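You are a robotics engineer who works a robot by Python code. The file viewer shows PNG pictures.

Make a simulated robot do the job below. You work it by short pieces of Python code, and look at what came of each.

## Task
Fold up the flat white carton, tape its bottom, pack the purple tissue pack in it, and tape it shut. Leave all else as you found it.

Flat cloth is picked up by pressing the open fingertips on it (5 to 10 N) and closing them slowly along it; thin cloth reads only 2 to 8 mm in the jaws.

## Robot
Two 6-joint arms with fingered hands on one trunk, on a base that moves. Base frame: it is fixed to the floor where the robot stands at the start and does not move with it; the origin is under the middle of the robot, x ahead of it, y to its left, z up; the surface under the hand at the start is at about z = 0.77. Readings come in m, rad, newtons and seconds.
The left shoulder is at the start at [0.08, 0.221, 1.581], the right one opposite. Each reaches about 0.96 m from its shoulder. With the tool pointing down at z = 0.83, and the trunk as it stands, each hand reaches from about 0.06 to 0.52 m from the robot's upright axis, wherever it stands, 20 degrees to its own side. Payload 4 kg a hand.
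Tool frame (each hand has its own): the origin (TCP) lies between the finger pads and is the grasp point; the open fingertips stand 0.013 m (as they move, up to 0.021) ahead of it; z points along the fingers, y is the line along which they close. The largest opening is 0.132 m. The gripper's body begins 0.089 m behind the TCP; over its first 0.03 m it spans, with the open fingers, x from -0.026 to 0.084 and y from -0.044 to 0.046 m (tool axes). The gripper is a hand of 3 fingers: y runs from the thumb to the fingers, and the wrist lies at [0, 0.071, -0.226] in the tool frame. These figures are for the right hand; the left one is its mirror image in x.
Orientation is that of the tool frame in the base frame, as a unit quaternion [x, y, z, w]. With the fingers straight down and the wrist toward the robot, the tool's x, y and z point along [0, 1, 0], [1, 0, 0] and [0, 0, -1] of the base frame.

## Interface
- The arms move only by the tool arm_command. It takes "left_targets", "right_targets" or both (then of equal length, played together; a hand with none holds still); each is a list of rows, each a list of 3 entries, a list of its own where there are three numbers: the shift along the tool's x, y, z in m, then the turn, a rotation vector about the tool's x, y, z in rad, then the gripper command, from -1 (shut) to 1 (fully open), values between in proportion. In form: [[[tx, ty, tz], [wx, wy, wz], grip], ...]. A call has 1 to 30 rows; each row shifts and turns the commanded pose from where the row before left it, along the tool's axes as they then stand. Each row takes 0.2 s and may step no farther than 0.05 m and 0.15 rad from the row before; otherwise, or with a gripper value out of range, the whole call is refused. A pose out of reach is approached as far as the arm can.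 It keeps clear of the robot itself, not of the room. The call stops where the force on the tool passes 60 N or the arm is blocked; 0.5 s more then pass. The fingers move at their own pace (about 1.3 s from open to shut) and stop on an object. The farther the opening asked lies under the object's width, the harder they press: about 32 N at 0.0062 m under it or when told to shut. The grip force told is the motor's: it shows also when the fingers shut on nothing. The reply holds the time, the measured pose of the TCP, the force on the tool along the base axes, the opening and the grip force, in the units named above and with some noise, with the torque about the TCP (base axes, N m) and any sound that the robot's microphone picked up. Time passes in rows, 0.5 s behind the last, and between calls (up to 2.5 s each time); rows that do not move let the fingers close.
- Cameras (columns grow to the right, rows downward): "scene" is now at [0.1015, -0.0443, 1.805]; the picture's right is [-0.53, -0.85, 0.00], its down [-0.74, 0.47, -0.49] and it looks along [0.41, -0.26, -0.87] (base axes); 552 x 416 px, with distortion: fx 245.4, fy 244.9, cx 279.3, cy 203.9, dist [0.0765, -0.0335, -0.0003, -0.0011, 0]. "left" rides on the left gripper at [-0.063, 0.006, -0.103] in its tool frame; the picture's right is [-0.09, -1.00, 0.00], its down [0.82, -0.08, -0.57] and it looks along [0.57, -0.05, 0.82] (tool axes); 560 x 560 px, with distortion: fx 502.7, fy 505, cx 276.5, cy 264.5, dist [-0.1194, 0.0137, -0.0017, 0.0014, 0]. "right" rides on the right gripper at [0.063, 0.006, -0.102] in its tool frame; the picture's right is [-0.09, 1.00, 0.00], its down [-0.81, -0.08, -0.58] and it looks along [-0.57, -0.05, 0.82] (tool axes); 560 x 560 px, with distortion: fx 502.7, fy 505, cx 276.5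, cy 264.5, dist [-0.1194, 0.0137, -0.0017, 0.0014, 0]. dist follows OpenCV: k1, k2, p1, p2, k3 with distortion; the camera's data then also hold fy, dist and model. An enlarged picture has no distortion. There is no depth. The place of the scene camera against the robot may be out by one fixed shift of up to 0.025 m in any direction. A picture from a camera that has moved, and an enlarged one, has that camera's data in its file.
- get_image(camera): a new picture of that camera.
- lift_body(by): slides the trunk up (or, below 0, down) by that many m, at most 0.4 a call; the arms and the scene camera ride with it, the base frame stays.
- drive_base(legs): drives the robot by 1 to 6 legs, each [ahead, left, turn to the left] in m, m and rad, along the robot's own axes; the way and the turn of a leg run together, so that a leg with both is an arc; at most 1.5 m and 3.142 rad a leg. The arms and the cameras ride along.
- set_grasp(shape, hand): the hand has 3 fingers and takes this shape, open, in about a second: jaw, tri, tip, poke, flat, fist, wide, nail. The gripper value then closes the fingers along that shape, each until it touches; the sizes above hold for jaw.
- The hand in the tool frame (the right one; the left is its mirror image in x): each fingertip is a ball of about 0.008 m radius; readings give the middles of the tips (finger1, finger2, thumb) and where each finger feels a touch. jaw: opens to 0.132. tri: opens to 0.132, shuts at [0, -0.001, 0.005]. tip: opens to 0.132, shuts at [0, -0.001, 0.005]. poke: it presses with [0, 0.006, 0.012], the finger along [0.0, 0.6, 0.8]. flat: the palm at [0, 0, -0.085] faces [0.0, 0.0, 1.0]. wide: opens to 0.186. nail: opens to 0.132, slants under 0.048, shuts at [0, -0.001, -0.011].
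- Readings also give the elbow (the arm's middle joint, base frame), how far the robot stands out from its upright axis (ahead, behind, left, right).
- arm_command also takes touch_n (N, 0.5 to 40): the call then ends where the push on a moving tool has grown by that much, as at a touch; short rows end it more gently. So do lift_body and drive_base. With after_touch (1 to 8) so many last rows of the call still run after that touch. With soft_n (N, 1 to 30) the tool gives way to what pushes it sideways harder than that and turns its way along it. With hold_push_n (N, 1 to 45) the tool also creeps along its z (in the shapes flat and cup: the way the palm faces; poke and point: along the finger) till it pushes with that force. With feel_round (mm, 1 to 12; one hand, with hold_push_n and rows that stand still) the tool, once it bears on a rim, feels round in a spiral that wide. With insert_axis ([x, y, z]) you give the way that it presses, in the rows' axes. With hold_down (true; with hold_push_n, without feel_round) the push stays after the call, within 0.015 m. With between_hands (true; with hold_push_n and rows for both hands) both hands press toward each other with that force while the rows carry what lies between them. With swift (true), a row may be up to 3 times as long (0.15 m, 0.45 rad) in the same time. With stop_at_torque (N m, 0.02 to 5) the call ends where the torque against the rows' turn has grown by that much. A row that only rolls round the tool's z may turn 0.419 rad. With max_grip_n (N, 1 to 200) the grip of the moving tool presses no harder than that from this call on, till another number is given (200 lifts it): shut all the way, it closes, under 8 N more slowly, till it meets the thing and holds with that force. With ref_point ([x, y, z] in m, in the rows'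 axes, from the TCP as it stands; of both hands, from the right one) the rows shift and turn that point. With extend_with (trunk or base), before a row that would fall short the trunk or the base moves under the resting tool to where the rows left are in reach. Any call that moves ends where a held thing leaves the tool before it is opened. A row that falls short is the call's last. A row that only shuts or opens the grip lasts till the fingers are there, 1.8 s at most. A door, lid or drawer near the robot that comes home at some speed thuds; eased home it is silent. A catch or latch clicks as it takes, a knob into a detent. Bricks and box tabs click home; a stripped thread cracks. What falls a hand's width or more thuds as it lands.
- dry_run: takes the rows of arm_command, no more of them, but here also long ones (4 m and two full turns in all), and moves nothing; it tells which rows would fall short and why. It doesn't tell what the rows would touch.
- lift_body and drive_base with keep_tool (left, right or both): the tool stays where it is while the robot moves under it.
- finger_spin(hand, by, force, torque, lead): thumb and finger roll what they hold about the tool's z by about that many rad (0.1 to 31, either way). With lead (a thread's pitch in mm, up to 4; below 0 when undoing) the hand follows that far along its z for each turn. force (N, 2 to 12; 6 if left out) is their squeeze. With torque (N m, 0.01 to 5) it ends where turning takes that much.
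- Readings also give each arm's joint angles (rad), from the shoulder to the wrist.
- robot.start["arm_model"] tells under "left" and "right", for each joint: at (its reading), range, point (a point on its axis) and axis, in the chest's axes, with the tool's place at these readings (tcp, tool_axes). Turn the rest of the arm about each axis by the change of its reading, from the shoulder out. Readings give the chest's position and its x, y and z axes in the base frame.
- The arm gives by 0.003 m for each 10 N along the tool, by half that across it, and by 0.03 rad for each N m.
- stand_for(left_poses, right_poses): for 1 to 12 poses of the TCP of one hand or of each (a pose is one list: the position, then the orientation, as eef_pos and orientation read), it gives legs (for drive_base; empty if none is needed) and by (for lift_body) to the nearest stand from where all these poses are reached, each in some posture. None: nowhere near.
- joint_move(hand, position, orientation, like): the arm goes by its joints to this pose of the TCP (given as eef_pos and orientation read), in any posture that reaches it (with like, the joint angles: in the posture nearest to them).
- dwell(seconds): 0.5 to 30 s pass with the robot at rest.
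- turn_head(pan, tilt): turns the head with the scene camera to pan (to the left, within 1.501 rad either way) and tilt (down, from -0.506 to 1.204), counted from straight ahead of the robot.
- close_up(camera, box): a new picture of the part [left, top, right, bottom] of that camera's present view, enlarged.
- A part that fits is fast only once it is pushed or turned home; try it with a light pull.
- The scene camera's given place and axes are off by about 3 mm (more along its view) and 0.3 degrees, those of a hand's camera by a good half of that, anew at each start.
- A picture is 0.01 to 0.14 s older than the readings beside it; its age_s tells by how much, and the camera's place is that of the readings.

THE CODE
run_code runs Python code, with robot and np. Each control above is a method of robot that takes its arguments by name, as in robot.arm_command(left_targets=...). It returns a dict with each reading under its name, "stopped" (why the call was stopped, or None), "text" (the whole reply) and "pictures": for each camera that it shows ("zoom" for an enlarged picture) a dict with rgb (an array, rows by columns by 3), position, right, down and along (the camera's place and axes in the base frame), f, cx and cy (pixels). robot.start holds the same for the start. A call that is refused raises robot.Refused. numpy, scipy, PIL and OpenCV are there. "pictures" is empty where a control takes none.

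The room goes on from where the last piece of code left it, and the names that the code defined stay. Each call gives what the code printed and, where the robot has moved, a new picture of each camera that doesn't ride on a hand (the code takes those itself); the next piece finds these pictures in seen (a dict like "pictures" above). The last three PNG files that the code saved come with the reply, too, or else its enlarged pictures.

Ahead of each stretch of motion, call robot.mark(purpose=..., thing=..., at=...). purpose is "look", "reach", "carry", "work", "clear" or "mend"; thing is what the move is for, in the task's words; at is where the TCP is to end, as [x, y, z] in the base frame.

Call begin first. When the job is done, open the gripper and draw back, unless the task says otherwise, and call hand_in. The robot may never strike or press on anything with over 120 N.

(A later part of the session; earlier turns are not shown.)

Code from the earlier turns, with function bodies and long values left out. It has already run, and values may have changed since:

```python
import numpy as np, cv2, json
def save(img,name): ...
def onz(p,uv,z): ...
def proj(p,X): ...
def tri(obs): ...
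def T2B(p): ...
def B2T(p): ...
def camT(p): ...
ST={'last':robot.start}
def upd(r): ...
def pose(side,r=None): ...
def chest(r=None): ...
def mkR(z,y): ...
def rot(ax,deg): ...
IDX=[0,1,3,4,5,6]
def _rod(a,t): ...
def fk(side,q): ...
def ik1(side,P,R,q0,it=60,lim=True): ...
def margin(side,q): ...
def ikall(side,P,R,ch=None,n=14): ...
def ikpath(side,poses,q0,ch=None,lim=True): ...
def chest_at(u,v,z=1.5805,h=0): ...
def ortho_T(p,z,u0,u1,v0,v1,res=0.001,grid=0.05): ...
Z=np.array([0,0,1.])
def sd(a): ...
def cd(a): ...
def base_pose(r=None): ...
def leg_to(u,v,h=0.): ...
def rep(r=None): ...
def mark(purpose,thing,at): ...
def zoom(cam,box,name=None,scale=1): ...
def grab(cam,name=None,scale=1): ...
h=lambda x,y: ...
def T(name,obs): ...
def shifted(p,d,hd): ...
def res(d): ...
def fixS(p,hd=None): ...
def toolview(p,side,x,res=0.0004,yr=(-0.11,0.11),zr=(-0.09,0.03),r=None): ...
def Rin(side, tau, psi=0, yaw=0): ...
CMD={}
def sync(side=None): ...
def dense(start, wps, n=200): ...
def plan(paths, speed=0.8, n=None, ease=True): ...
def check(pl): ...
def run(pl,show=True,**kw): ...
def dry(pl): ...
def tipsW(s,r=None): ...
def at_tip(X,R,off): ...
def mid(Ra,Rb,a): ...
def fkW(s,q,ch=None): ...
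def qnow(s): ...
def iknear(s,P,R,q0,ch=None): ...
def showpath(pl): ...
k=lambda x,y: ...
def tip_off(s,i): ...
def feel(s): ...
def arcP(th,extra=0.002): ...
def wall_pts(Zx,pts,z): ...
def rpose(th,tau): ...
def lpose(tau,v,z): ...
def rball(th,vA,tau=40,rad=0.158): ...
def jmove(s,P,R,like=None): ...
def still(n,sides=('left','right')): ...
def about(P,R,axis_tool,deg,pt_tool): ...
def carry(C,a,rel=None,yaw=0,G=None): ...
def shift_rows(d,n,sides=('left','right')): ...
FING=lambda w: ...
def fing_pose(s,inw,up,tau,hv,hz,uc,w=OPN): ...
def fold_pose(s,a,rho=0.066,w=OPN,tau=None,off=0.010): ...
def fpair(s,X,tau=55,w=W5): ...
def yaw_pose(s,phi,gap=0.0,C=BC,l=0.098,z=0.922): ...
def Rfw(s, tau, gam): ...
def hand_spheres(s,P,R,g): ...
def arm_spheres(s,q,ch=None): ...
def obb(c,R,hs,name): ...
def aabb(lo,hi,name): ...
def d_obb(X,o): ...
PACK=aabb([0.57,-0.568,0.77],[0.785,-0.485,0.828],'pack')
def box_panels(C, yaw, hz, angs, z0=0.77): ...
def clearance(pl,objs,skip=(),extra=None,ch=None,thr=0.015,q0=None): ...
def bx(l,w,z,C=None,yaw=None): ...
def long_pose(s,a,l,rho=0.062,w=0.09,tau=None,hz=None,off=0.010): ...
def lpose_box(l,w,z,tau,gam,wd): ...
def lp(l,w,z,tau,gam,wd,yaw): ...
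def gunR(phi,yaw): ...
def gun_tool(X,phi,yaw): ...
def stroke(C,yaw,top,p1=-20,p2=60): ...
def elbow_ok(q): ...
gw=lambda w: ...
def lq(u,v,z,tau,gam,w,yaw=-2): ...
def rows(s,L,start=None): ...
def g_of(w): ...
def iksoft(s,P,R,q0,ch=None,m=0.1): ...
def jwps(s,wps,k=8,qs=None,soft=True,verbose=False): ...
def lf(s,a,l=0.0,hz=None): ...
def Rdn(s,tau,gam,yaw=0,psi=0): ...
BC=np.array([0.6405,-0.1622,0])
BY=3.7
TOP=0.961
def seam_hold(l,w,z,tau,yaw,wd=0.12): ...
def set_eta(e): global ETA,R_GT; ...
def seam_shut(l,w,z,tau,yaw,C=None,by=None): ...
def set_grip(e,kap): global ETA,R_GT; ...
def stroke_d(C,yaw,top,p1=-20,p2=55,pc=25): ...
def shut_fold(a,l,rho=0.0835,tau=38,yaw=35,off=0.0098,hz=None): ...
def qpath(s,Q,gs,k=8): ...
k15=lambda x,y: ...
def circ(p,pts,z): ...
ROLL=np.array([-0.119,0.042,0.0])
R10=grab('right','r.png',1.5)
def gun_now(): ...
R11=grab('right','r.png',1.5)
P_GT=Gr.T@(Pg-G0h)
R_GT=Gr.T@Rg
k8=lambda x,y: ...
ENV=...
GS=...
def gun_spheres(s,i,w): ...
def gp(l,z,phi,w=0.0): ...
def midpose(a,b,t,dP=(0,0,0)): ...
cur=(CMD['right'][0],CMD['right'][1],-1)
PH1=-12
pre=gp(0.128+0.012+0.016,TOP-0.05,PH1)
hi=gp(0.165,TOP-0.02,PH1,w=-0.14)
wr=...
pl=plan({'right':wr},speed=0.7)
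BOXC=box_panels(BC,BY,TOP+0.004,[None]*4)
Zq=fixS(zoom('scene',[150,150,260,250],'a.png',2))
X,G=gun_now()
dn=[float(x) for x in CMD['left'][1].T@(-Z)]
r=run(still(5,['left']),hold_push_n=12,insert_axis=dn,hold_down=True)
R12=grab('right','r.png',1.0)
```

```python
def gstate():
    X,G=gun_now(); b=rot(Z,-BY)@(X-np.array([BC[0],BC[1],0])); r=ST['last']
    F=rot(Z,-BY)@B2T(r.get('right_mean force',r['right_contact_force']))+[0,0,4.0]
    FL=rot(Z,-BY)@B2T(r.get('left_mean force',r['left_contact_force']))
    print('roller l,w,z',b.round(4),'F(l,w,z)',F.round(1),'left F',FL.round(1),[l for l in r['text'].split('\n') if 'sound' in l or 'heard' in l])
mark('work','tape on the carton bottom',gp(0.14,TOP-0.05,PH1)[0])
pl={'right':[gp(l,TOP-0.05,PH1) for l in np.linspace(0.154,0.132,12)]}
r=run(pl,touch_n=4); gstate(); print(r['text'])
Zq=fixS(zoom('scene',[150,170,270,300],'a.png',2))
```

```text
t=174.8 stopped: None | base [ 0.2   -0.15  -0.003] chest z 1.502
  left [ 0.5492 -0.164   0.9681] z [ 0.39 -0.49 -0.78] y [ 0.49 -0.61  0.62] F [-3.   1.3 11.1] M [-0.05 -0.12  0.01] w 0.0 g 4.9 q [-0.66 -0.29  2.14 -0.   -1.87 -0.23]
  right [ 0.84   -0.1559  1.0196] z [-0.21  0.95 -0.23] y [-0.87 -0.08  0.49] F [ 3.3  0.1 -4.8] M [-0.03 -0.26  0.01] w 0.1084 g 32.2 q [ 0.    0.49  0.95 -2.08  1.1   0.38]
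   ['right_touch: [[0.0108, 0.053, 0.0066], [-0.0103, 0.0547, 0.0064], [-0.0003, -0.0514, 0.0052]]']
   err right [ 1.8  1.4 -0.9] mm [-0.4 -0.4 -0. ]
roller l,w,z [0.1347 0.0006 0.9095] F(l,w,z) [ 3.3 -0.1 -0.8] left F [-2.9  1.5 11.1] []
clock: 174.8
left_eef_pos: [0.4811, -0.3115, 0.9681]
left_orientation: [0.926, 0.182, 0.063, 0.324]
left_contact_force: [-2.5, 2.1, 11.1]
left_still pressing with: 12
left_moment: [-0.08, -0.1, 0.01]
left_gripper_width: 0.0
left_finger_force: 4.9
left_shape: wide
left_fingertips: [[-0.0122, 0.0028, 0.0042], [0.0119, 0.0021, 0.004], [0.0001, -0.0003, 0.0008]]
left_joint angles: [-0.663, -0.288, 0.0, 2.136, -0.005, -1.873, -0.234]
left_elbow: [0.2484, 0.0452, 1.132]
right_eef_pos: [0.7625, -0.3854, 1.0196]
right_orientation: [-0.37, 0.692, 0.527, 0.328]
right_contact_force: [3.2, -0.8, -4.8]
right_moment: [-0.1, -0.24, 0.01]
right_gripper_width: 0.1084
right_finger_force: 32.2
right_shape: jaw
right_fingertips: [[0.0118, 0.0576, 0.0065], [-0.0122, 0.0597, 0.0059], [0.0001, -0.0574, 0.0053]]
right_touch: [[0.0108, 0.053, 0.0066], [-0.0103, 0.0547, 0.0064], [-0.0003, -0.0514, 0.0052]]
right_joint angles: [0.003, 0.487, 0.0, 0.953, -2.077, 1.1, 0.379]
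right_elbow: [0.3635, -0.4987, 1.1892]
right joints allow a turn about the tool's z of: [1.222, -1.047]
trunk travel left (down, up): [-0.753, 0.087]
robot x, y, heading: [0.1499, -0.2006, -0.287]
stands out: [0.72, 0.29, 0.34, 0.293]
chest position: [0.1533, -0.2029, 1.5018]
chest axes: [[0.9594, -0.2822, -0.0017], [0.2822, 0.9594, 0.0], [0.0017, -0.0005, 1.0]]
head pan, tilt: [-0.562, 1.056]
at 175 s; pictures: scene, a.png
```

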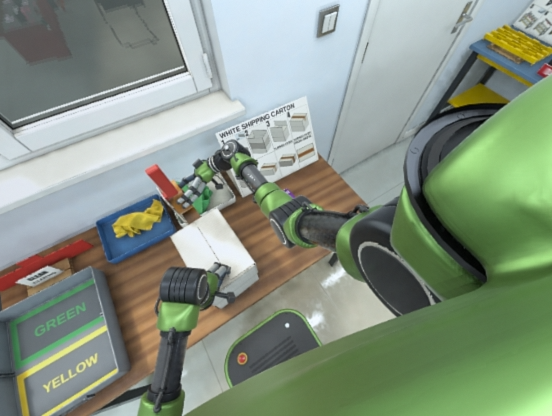

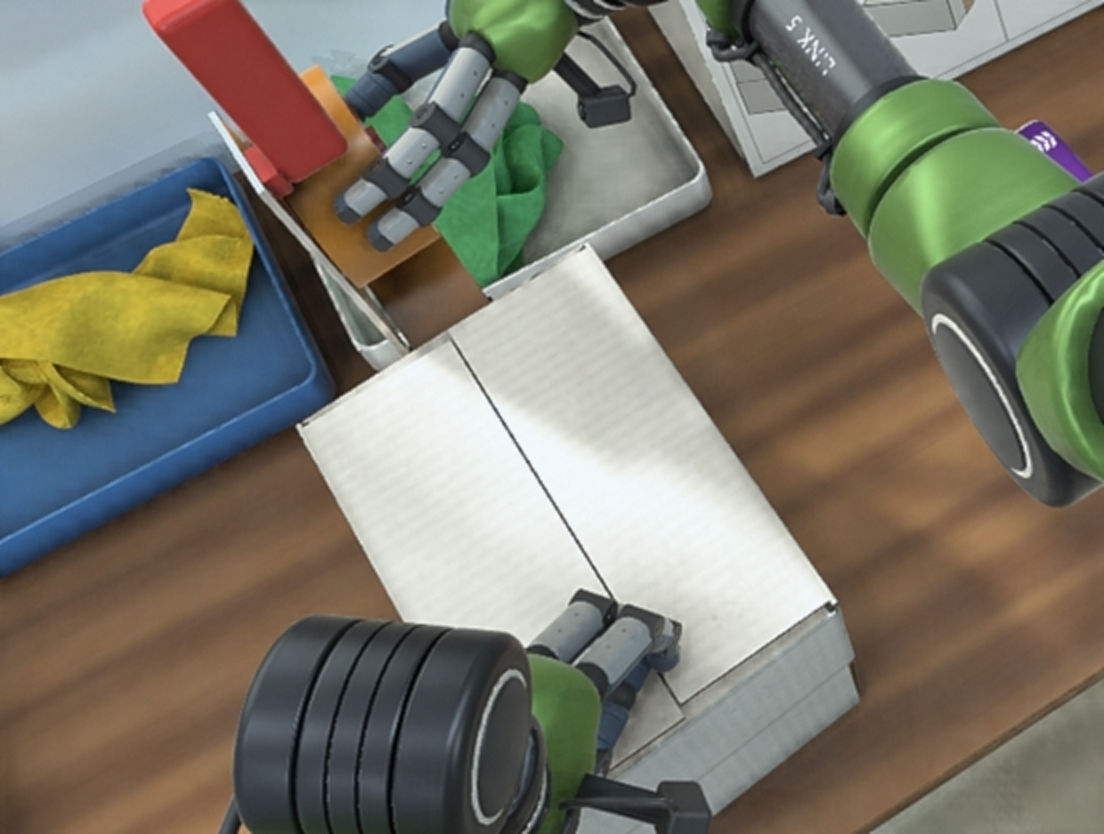

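```python
pl={'right':[gp(0.129,TOP-0.05,PH1),gp(0.128,TOP-0.05,PH1)]+[gp(0.128,TOP-0.05+d,PH1) for d in (0.002,0.006,0.012,0.018,0.024,0.030,0.034,0.035,0.035,0.035)]}
mark('work','tape on the carton bottom',pl['right'][-1][0])
r=run(pl); gstate()
Zq=fixS(zoom('scene',[165,185,235,250],'a.png',2))
```

```text
t=177.2 stopped: None | base [ 0.2   -0.15  -0.003] chest z 1.502
  left [ 0.5492 -0.164   0.9681] z [ 0.39 -0.49 -0.78] y [ 0.49 -0.61  0.62] F [-3.   0.3 11.5] M [-0.04 -0.08 -0.02] w 0.0 g 4.8 q [-0.66 -0.29  2.14 -0.   -1.87 -0.23]
  right [ 0.837  -0.1562  1.056 ] z [-0.21  0.95 -0.23] y [-0.88 -0.08  0.47] F [ 5.8  0.9 -4.7] M [ 0.05 -0.62  0.07] w 0.1081 g 32.0 q [ 0.    0.45  1.12 -2.12  1.16  0.48]
   ['left_mean force: [-2.39, 1.23, 12.28]', 'right_mean force: [5.34, -1.17, -4.71]', 'right_touch: [[0.0117, 0.0521, 0.0067], [-0.0109, 0.0543, 0.0056], [-0.0001, -0.0534, 0.005]]']
   err right [2.8 1.4 0.5] mm [-0.2 -1.4  0. ]
roller l,w,z [0.1335 0.0007 0.9448] F(l,w,z) [ 5.5  0.  -0.7] left F [-2.6  0.7 12.3] ['heard: rip, rip']
at 177 s; pictures: scene, a.png
```

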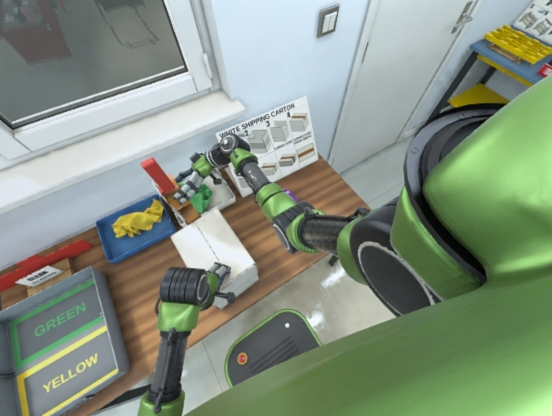

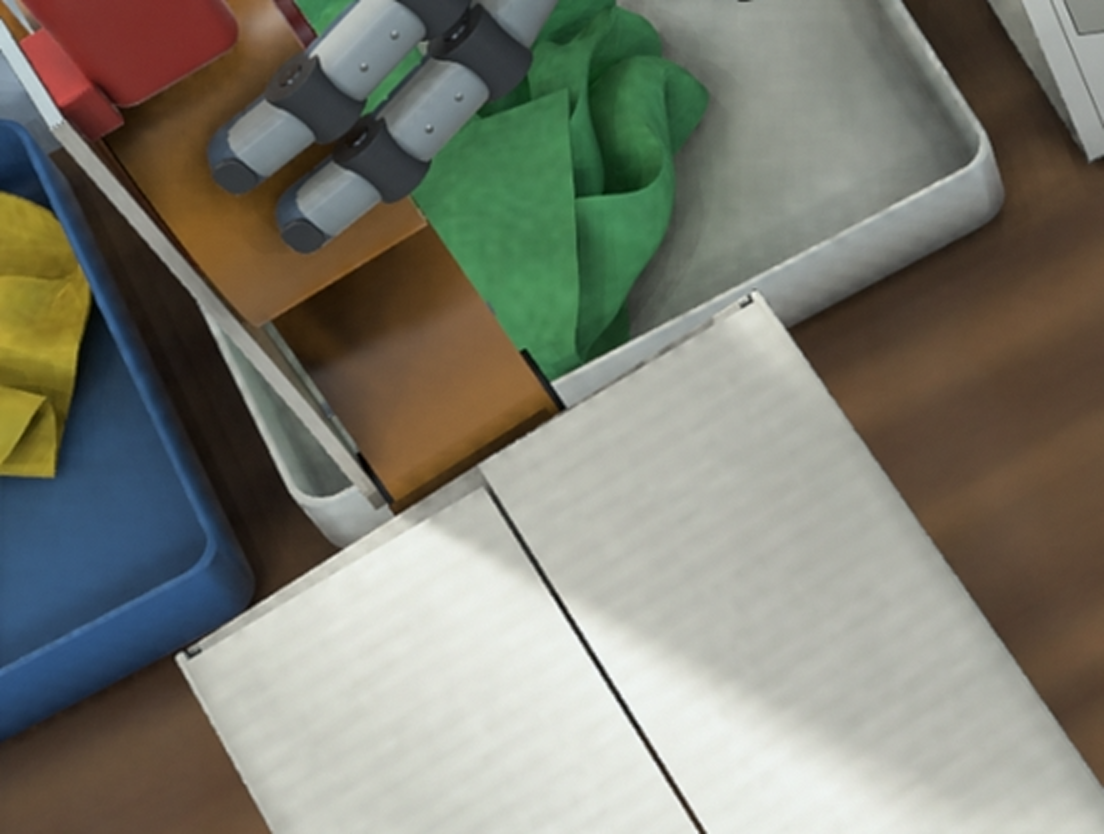

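```python
pts=[(0.128,0.950),(0.128,0.956),(0.128,0.961),(0.128,0.965),(0.1275,0.968),(0.126,0.970),(0.122,0.9705),(0.116,0.9705),(0.108,0.9705),(0.098,0.9705),(0.088,0.9705),(0.082,0.9705),(0.08,0.9705),(0.08,0.9705),(0.08,0.9705)]
pl={'right':[gp(l,z_,PH1) for l,z_ in pts]}
mark('work','tape on the carton bottom',pl['right'][-1][0])
r=run(pl); gstate()
Zq=fixS(zoom('scene',[160,185,250,275],'a.png',2)); L9=grab('left','l.png')
```

```text
t=180.7 stopped: None | base [ 0.2   -0.15  -0.003] chest z 1.501
  left [ 0.5492 -0.164   0.9681] z [ 0.39 -0.49 -0.78] y [ 0.49 -0.61  0.62] F [-1.5  1.3 10.9] M [-0.05 -0.1   0.02] w 0.0 g 4.5 q [-0.66 -0.29  2.13 -0.   -1.87 -0.24]
  right [ 0.786  -0.1607  1.0791] z [-0.21  0.95 -0.23] y [-0.87 -0.08  0.49] F [-0.5  1.  -4.6] M [-0.04 -0.05  0.  ] w 0.1069 g 31.9 q [ 0.01  0.3   1.42 -2.17  1.25  0.63]
   ['left_mean force: [-1.4, 1.09, 11.28]', 'right_mean force: [0.46, 0.14, -3.92]', 'right_touch: [[0.011, 0.0528, 0.0077], [-0.0104, 0.0535, 0.0061], [0.0003, -0.0512, 0.0049]]']
   err right [-0.3  0.  -0.9] mm [-0.2 -0.3 -0.1]
roller l,w,z [ 0.0802 -0.0002  0.9692] F(l,w,z) [0.4 0.2 0.1] left F [-1.6  0.8 11.3] []
at 181 s; pictures: scene, a.png, l.png
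```

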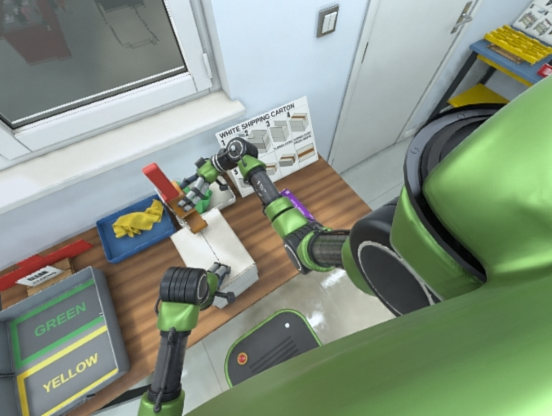

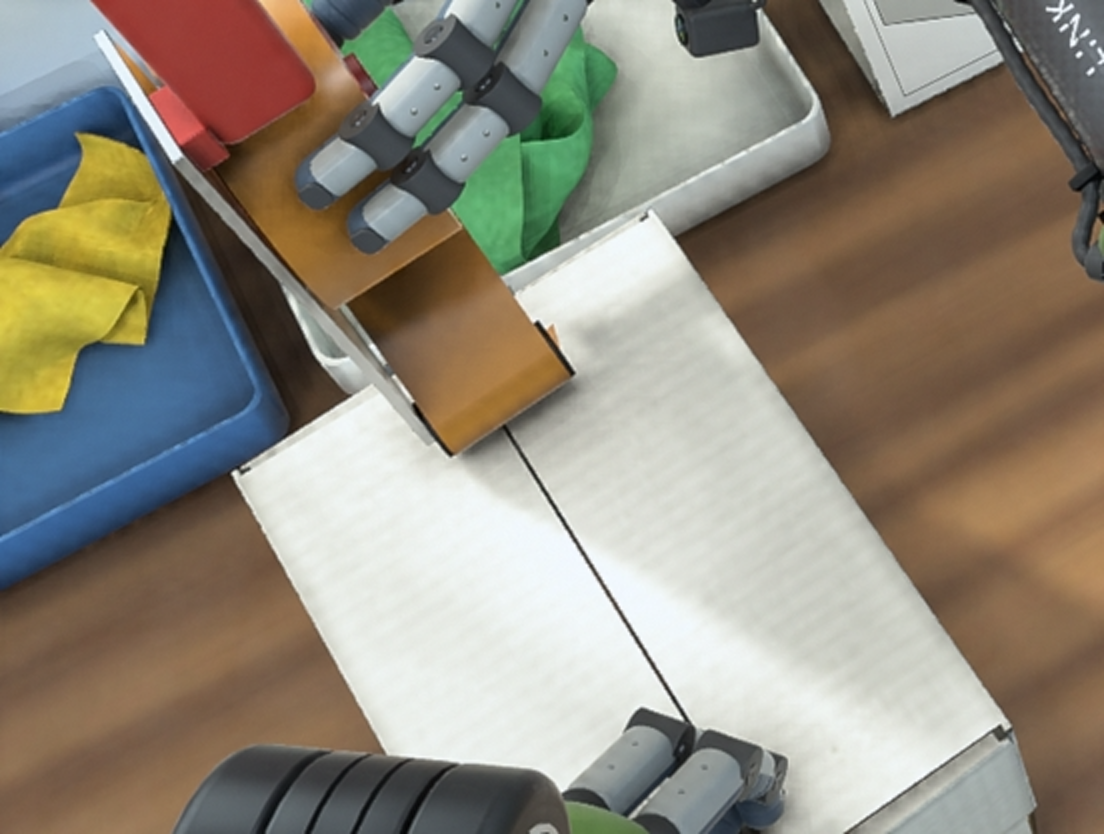

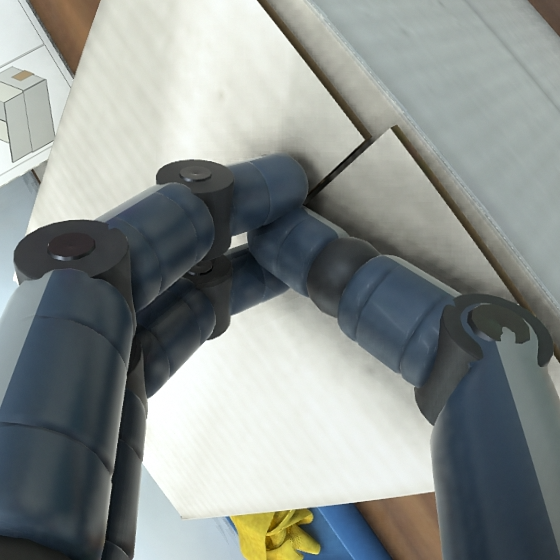

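```python
print(r['text'].split('\n')[-4:])
Zq=fixS(zoom('scene',[180,205,220,240],'a.png',2)); R13=grab('right','r.png',1.5)
X,G=gun_now(); print('roller ends',proj(Zq,[X+G@[0,0,0.025],X-G@[0,0,0.025]])*2,'teeth',proj(Zq,[X+G@[-0.018,0.024,0.024]])*2)
print('tape right edge on top',proj(Zq,[bx(0.08,-0.024,TOP),bx(0.105,-0.024,TOP),bx(0.127,-0.024,TOP)])*2)
```

```text
['stands out: [0.665, 0.29, 0.34, 0.293]', 'chest position: [0.1526, -0.2037, 1.5012]', 'chest axes: [[0.9593, -0.2822, -0.0012], [0.2822, 0.9593, 0.0], [0.0012, -0.0003, 1.0]]', 'head pan, tilt: [-0.562, 1.056]']
roller ends [[680.1899 497.806 ]
 [360.3203 698.4172]] teeth [[555.8315 323.6527]]
tape right edge on top [[690.0867 530.1576]
 [608.1193 400.9098]
 [537.5673 289.6619]]
at 181 s; pictures: a.png, r.png
```

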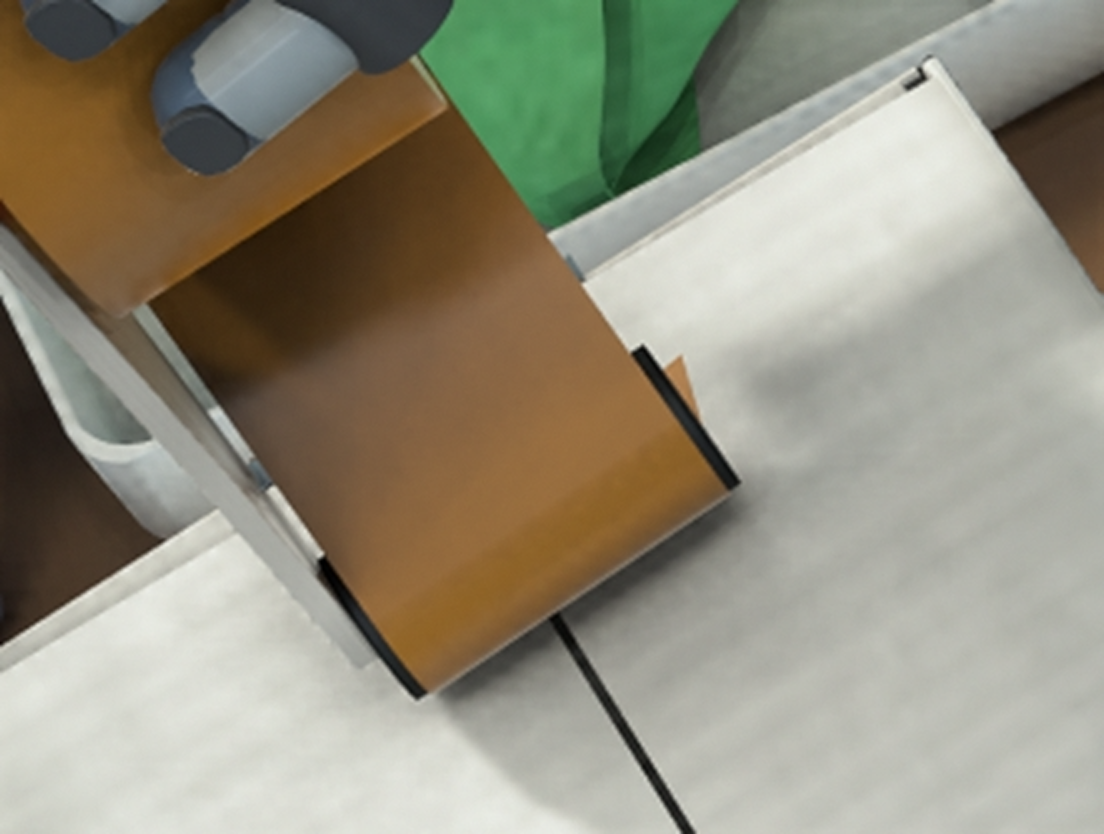

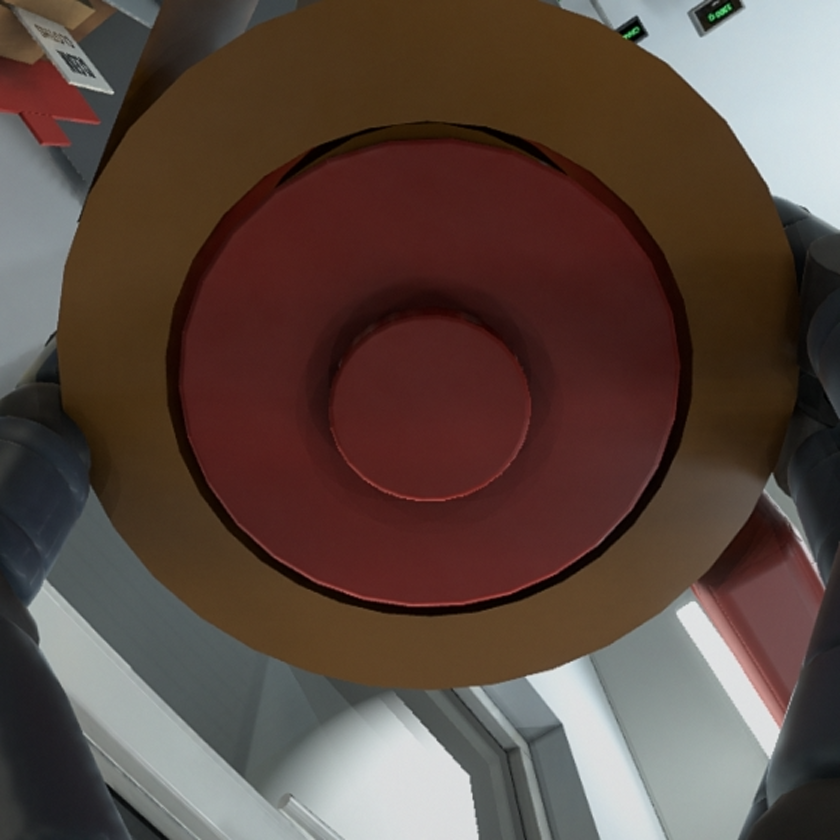

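```python
print('tips',proj(Zq,tipsW('right')[:2])*2)
print('box far right corner',onz(Zq,[h(933,58)],0.9585), bx(0.128,-0.0875,0))
Zr=fixS(zoom('scene',[150,165,225,240],'a.png',2))
X,G=gun_now()
def draw(p,name,sc=2,X=X,G=G):
    im=cv2.resize(p['rgb'],None,fx=sc,fy=sc,interpolation=cv2.INTER_CUBIC).copy()
    def poly(P,c):
        uv=(proj(p,P)*sc+ (sc-1)/2).round().astype(np.int32); cv2.polylines(im,[uv],True,c,1,cv2.LINE_AA)
    A=np.arange(0,360,10)
    for zz in (-0.026,0.026): poly([X+G@[0.012*cd(a),0.012*sd(a),zz] for a in A],(0,255,255))
    for zz in (-0.024,0.024): poly([X+G@(ROLL+[0.0535*cd(a),0.0535*sd(a),zz]) for a in A],(255,255,0))
    for t in tipsW('right'):
        uv=proj(p,t)[0]*sc; rr=0.008*p['f']*sc/np.linalg.norm(t-p['position']); cv2.circle(im,tuple(int(x) for x in uv),int(rr),(255,0,255),1)
    save(im,name)
ROLL=P_GT*[1,1,0]+[0.0005,0,0]
draw(Zq,'b.png'); draw(R13,'c.png',1.5)
```

```text
tips [[238.983  101.8056]
 [ 97.6074 -13.3371]]
box far right corner [[ 0.7746 -0.243   0.9585]] [ 0.7739 -0.2413  0.    ]
at 181 s; pictures: a.png, b.png, c.png
```

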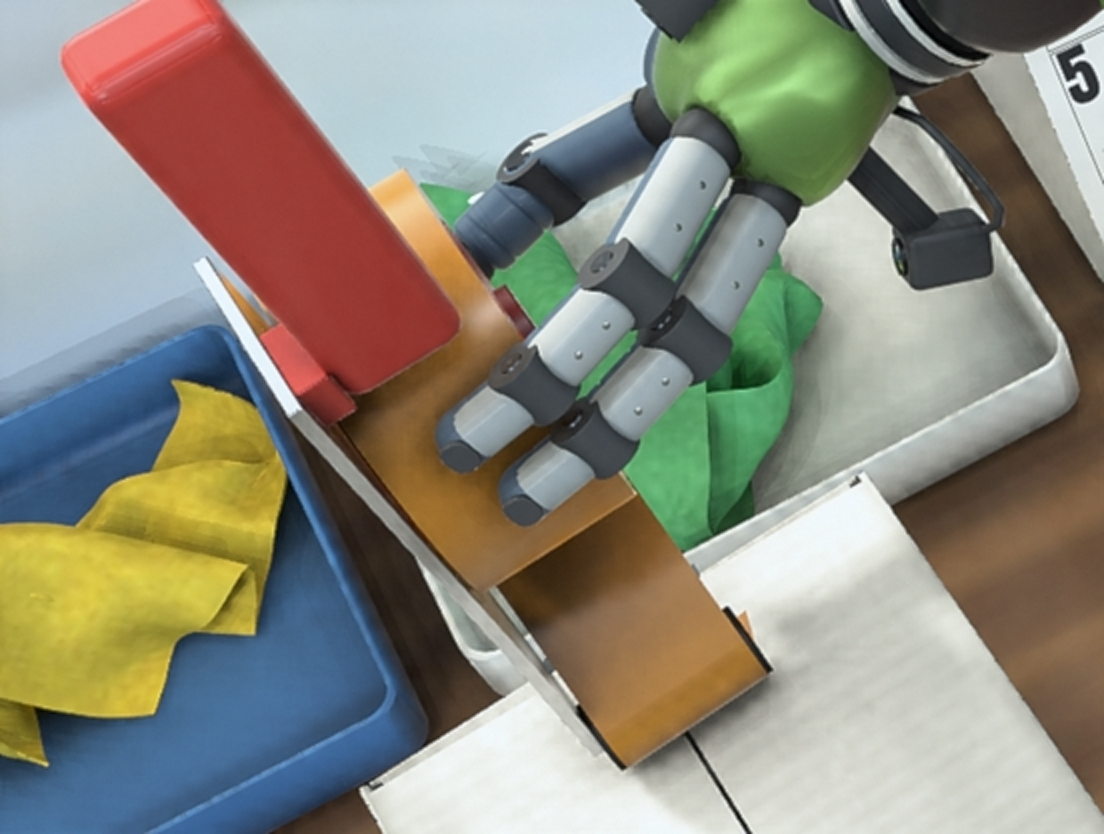

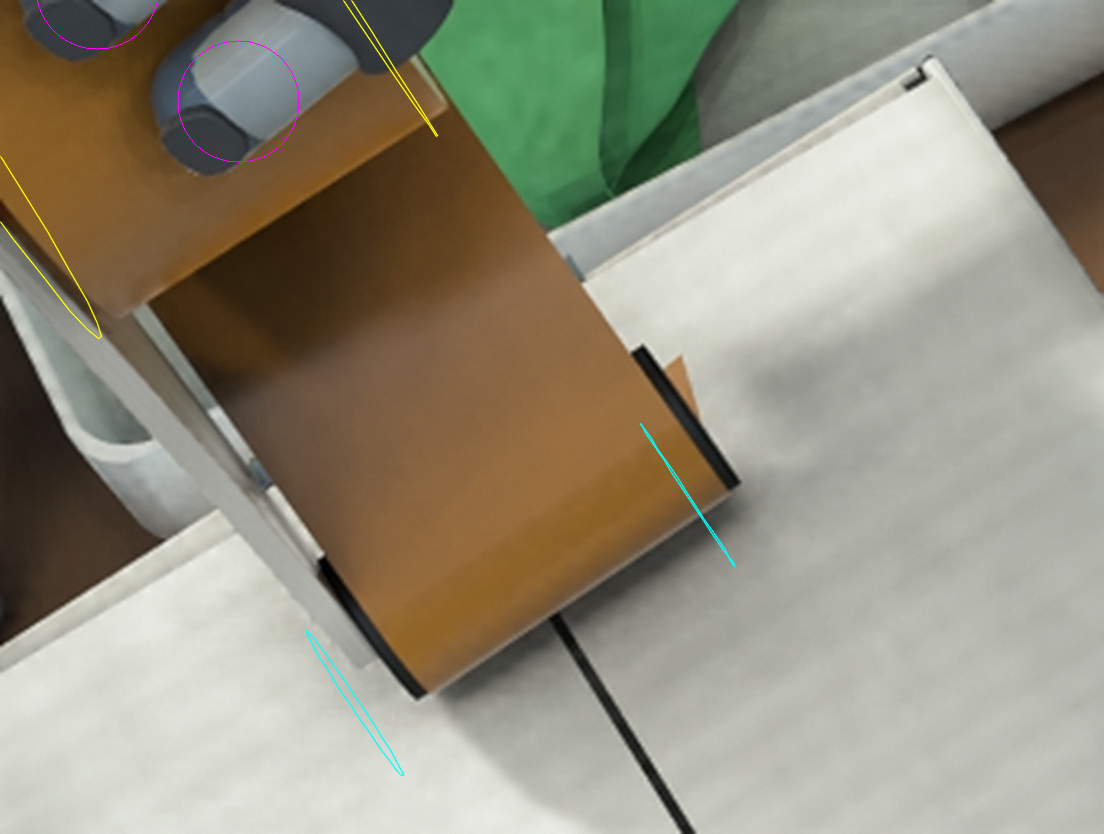

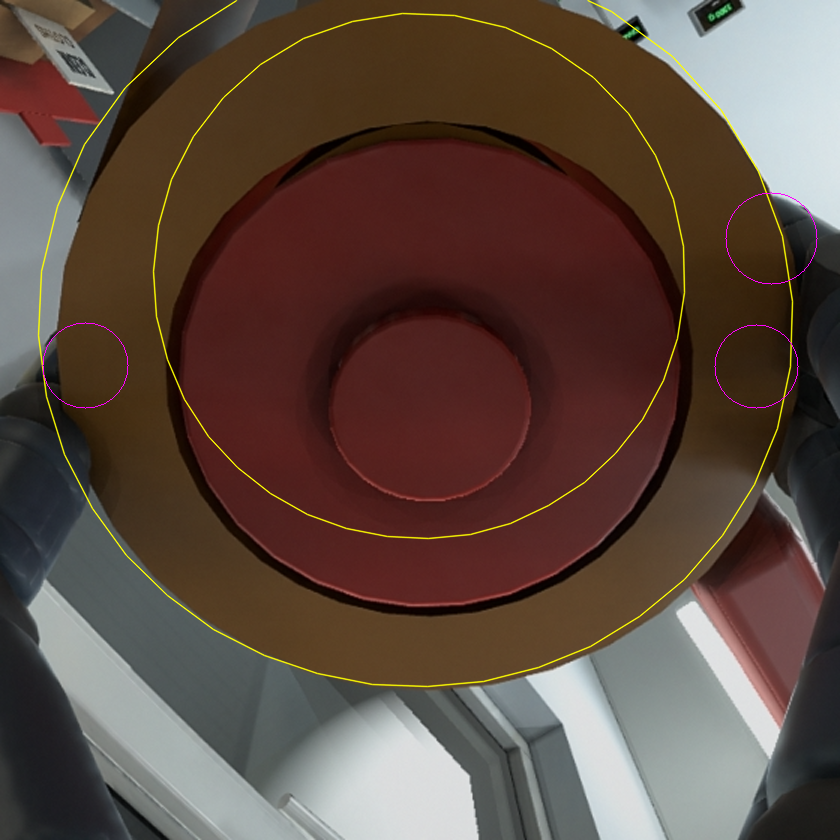

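```python
import inspect
print(P_GT,R_GT,ROLL)
gstate()
```

```text
[-0.1208  0.0412  0.0094] [[ 0.9218 -0.3006  0.2447]
 [-0.2895 -0.9537 -0.0809]
 [ 0.2577  0.0037 -0.9662]] [-0.1203  0.0412  0.    ]
roller l,w,z [ 0.0802 -0.0002  0.9692] F(l,w,z) [0.4 0.2 0.1] left F [-1.6  0.8 11.3] []
at 181 s; pictures: none, as the robot has not moved
```

```python
s=grab('scene','s.png',2)
X,G=gun_now()
px=proj(fixS(s) if 'fixS' in globals() else s,X)
print(px)
r_=grab('right','r.png',1.5)
l_=grab('left','l.png',1.5)
```

```text
[[198.8109 230.1367]]
at 181 s; pictures: s.png, r.png, l.png
```

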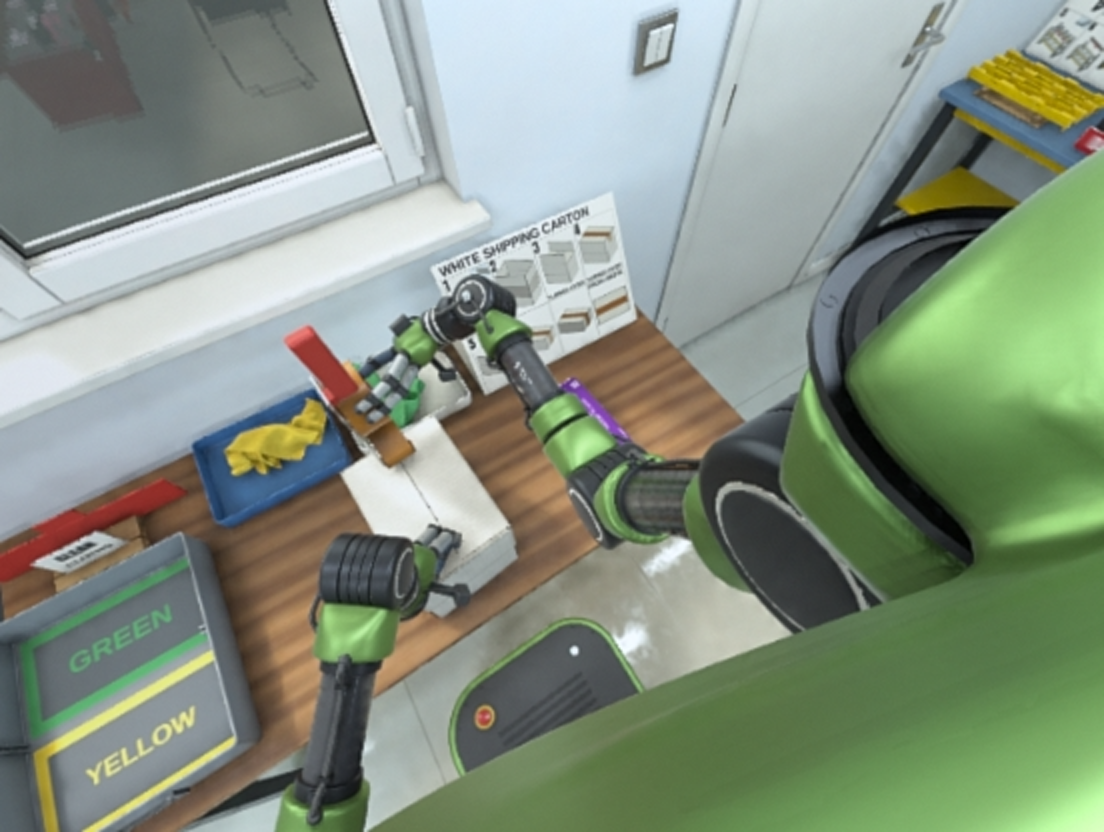

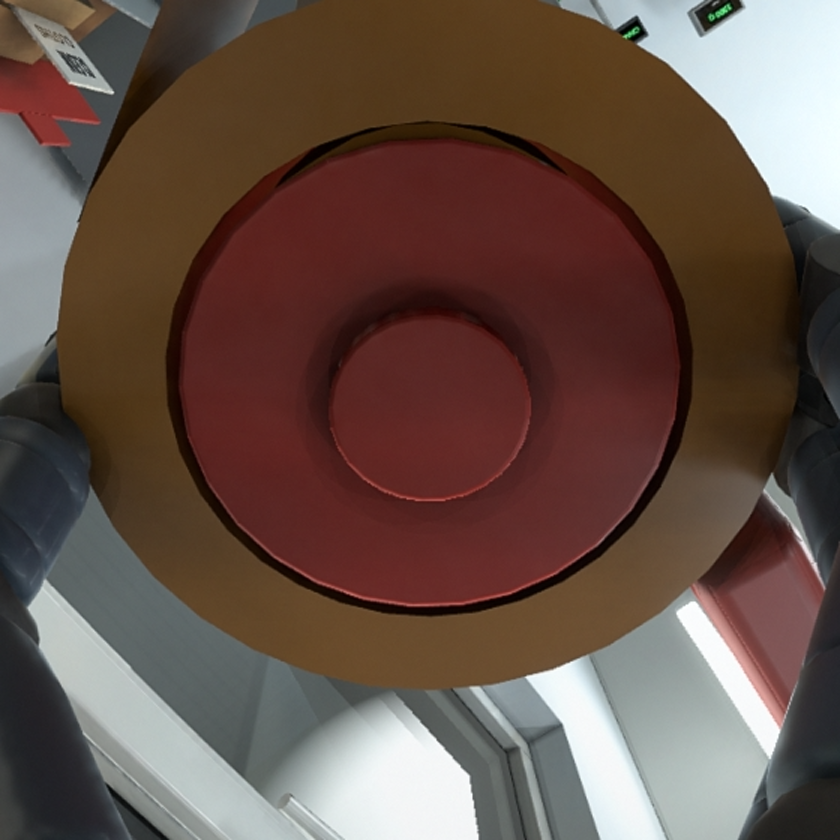

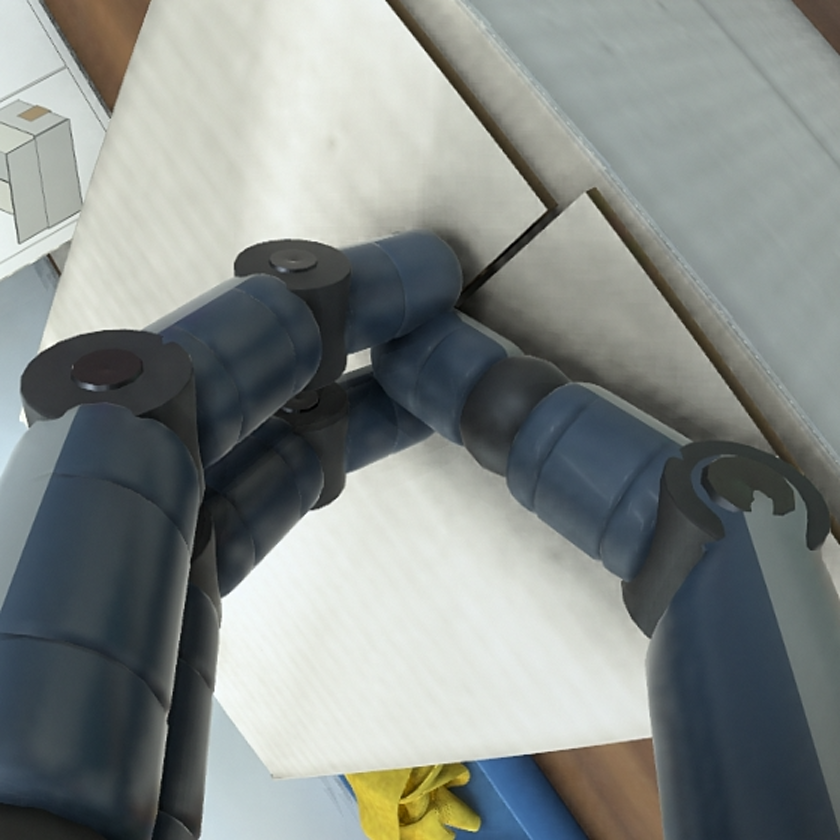

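```python
z1=zoom('scene',[140,155,240,255],'z1.png',1.6)
z2=zoom('scene',[230,90,330,190],'z2.png',1.6)
print(z1['rgb'].shape)
```

```text
(417, 552, 3)
at 181 s; pictures: z1.png, z2.png
```

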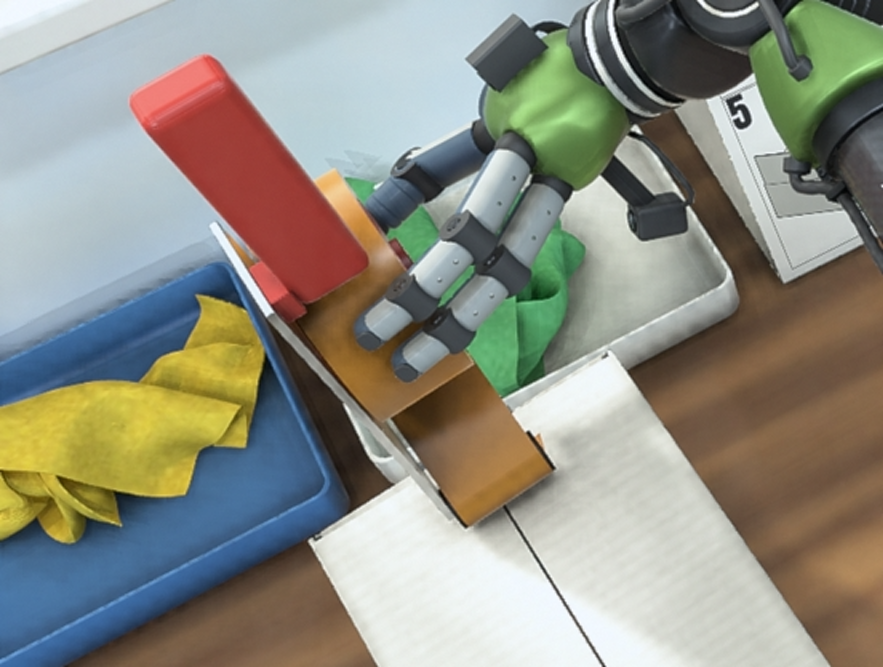

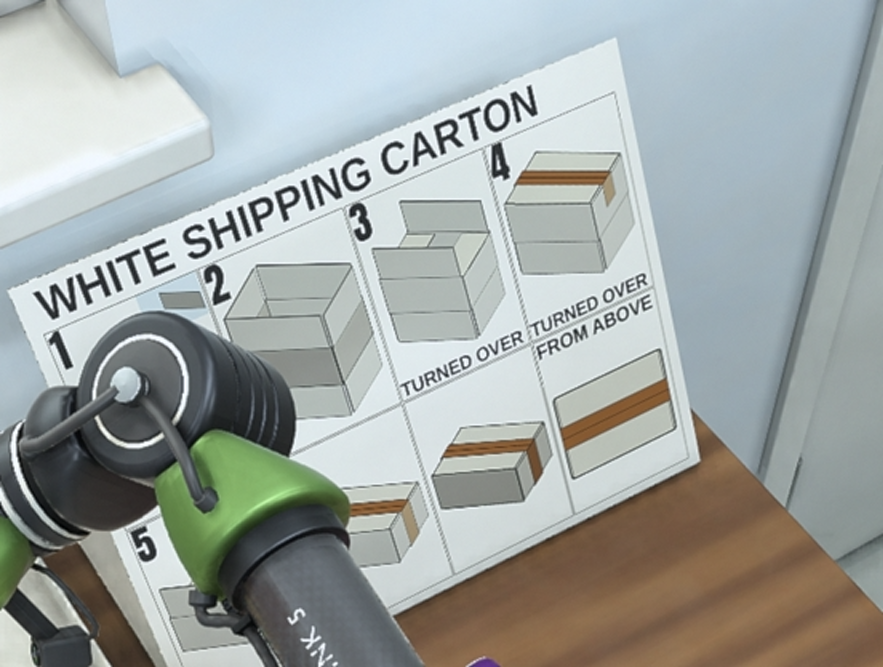

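```python
z1=zoom('scene',[175,205,221,240],'z1.png',1.8)
zf=fixS(z1)
im=cv2.resize(z1['rgb'],None,fx=1.8,fy=1.8,interpolation=cv2.INTER_CUBIC).copy()
def dot(im,p,X,c,sc=1.8):
    q=proj(p,np.array(X))[0]*sc+ (sc-1)/2; cv2.circle(im,(int(q[0]),int(q[1])),3,c,-1)
for l in np.arange(0.04,0.129,0.008):
    for w in (-0.024,0,0.024): dot(im,zf,bx(l,w,0.9595),(0,0,255))
X,G=gun_now()
for a in range(0,360,30):
    for w in (-0.026,0.026): dot(im,zf,X+G@np.array([0.0125*cd(a),0.0125*sd(a),w]),(0,255,0))
save(im,'z2.png')
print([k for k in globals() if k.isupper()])
```

```text
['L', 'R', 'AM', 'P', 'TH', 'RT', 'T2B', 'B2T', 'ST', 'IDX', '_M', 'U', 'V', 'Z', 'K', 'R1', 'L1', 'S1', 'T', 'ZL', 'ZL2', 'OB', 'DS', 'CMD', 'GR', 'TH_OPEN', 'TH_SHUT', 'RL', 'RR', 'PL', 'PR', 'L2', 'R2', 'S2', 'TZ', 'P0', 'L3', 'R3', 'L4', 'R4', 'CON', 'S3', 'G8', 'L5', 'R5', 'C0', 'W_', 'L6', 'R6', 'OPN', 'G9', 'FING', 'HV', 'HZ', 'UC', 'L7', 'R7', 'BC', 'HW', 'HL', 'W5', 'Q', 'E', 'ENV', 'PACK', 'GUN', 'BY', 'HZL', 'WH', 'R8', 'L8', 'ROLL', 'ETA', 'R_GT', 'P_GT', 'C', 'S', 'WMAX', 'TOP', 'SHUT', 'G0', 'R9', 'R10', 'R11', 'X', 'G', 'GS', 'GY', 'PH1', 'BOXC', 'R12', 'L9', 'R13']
at 181 s; pictures: z1.png, z2.png
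```

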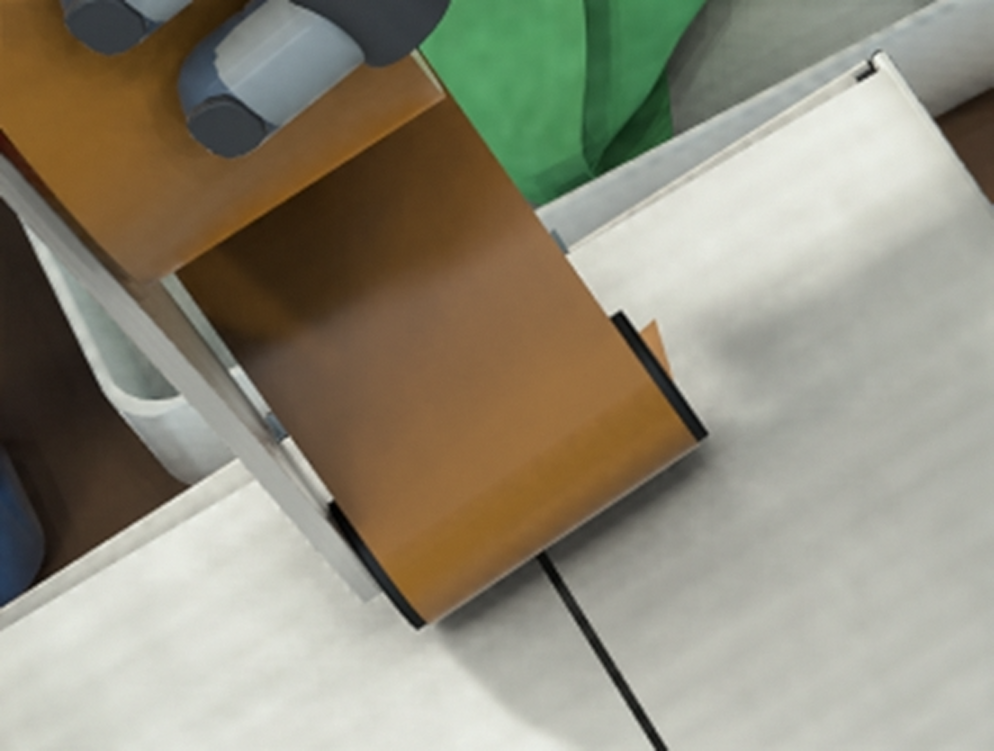

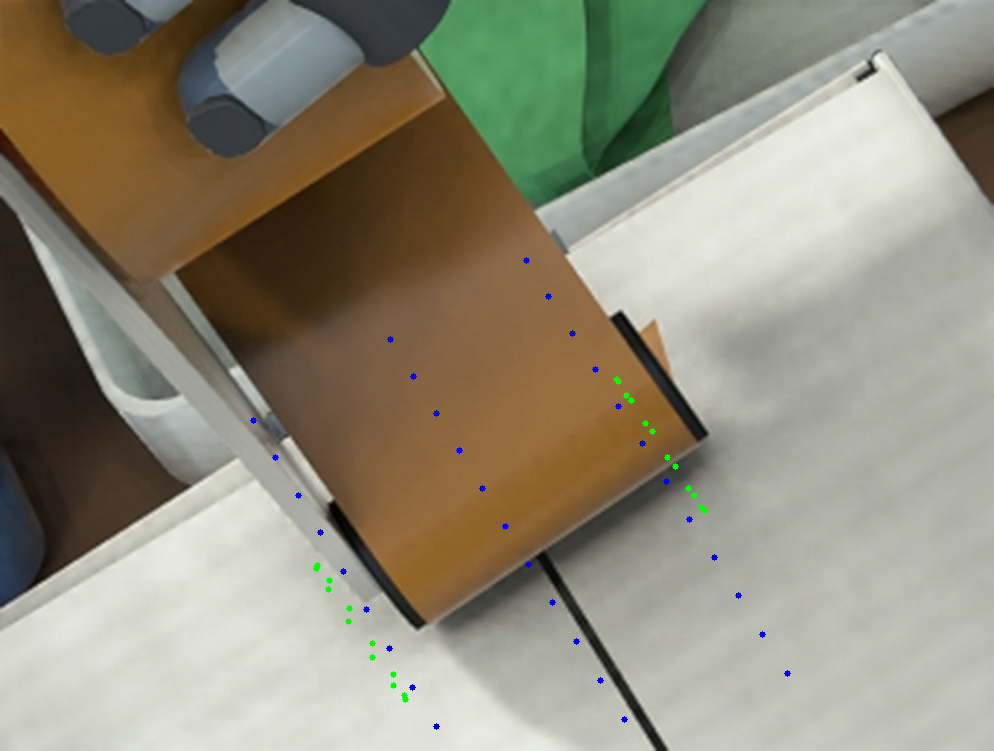

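```python
ims=[]
for p in (R10,R11,R12,R13,r_):
    ims.append(cv2.resize(p['rgb'],(420,420)))
    print(np.round(p['position'],3))
ims.append(np.zeros_like(ims[0]))
save(np.vstack([np.hstack(ims[:3]),np.hstack(ims[3:])]),'cmp.png')
```

```text
[ 0.721 -0.718  0.922]
[ 0.713 -0.707  0.972]
[ 0.851 -0.272  0.994]
[ 0.774 -0.276  1.052]
[ 0.774 -0.276  1.052]
at 181 s; pictures: cmp.png
```

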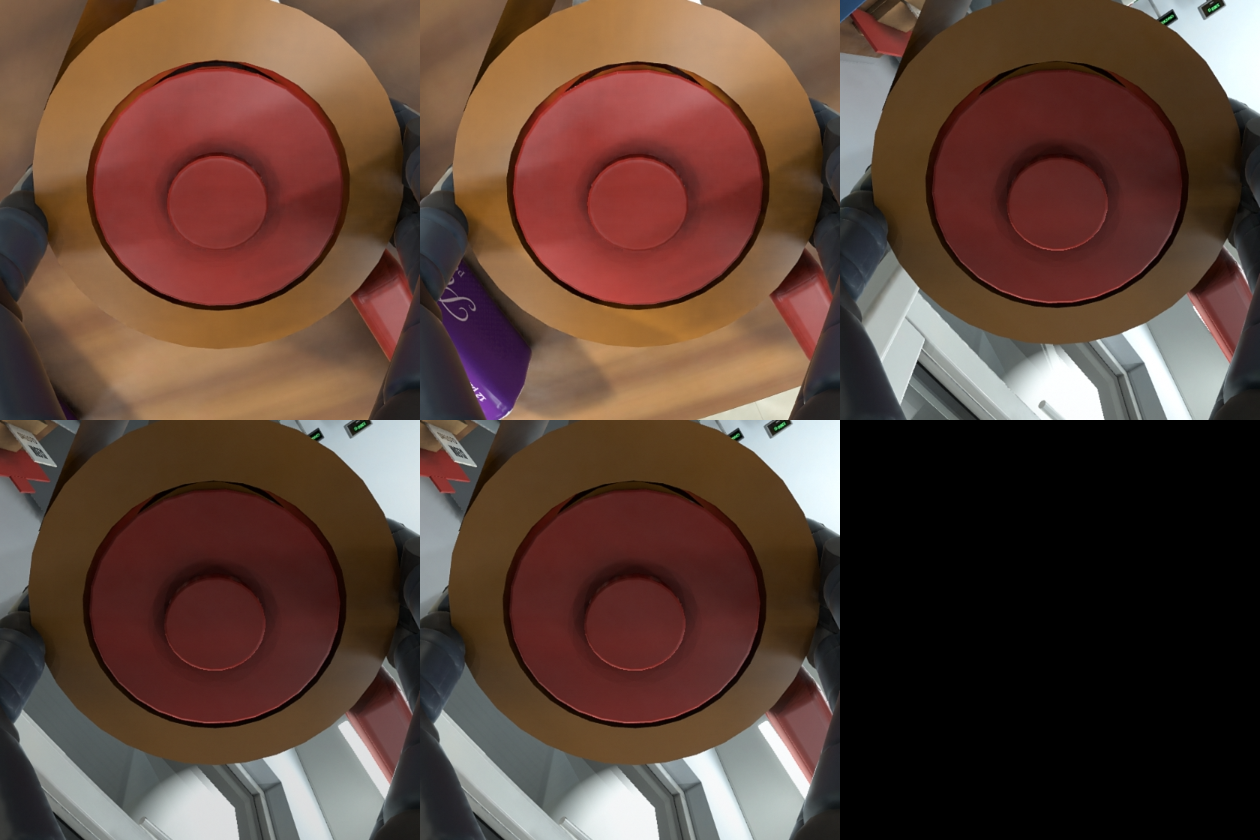

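```python
print(GS)
zr=zoom('right',[30,0,190,160],'zr.png',1.5)
print(zr['rgb'].shape)
```

```text
[((0, 0, -0.014), 0.012, 'roller'), ((0, 0, 0), 0.012, 'roller'), ((0, 0, 0.014), 0.012, 'roller'), ((-0.018, 0.024, -0.022), 0.002, 'teeth'), ((-0.018, 0.024, 0), 0.002, 'teeth'), ((-0.018, 0.024, 0.022), 0.002, 'teeth'), ((np.float64(-0.089), np.float64(0.042), 0), 0.027, 'roll'), ((np.float64(-0.09301923788646684), np.float64(0.057), 0), 0.027, 'roll'), ((np.float64(-0.104), np.float64(0.06798076211353316), 0), 0.027, 'roll'), ((np.float64(-0.119), np.float64(0.07200000000000001), 0), 0.027, 'roll'), ((np.float64(-0.13399999999999998), np.float64(0.06798076211353316), 0), 0.027, 'roll'), ((np.float64(-0.14498076211353317), np.float64(0.057), 0), 0.027, 'roll'), ((np.float64(-0.149), np.float64(0.04200000000000001), 0), 0.027, 'roll'), ((np.float64(-0.14498076211353314), np.float64(0.027), 0), 0.027, 'roll'), ((np.float64(-0.134), np.float64(0.016019237886466853), 0), 0.027, 'roll'), ((np.float64(-0.119), np.float64(0.012000000000000004), 0), 0.027, 'roll'), ((np.float64(-0.104), np.float64(0.016019237886466847), 0), 0.027, 'roll'), ((np.float64(-0.09301923788646685), np.float64(0.02699999999999999), 0), 0.027, 'roll'), ((-0.18, 0.005, 0), 0.018, 'handle'), ((-0.21, 0.00020000000000000052, 0), 0.018, 'handle'), ((-0.24, -0.004599999999999999, 0), 0.018, 'handle'), ((-0.27, -0.009399999999999999, 0), 0.018, 'handle'), ((-0.29, -0.0126, 0), 0.018, 'handle'), ((-0.193, 0.043, -0.026), 0.004, 'plate')]
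(560, 560, 3)
at 181 s; pictures: zr.png
```

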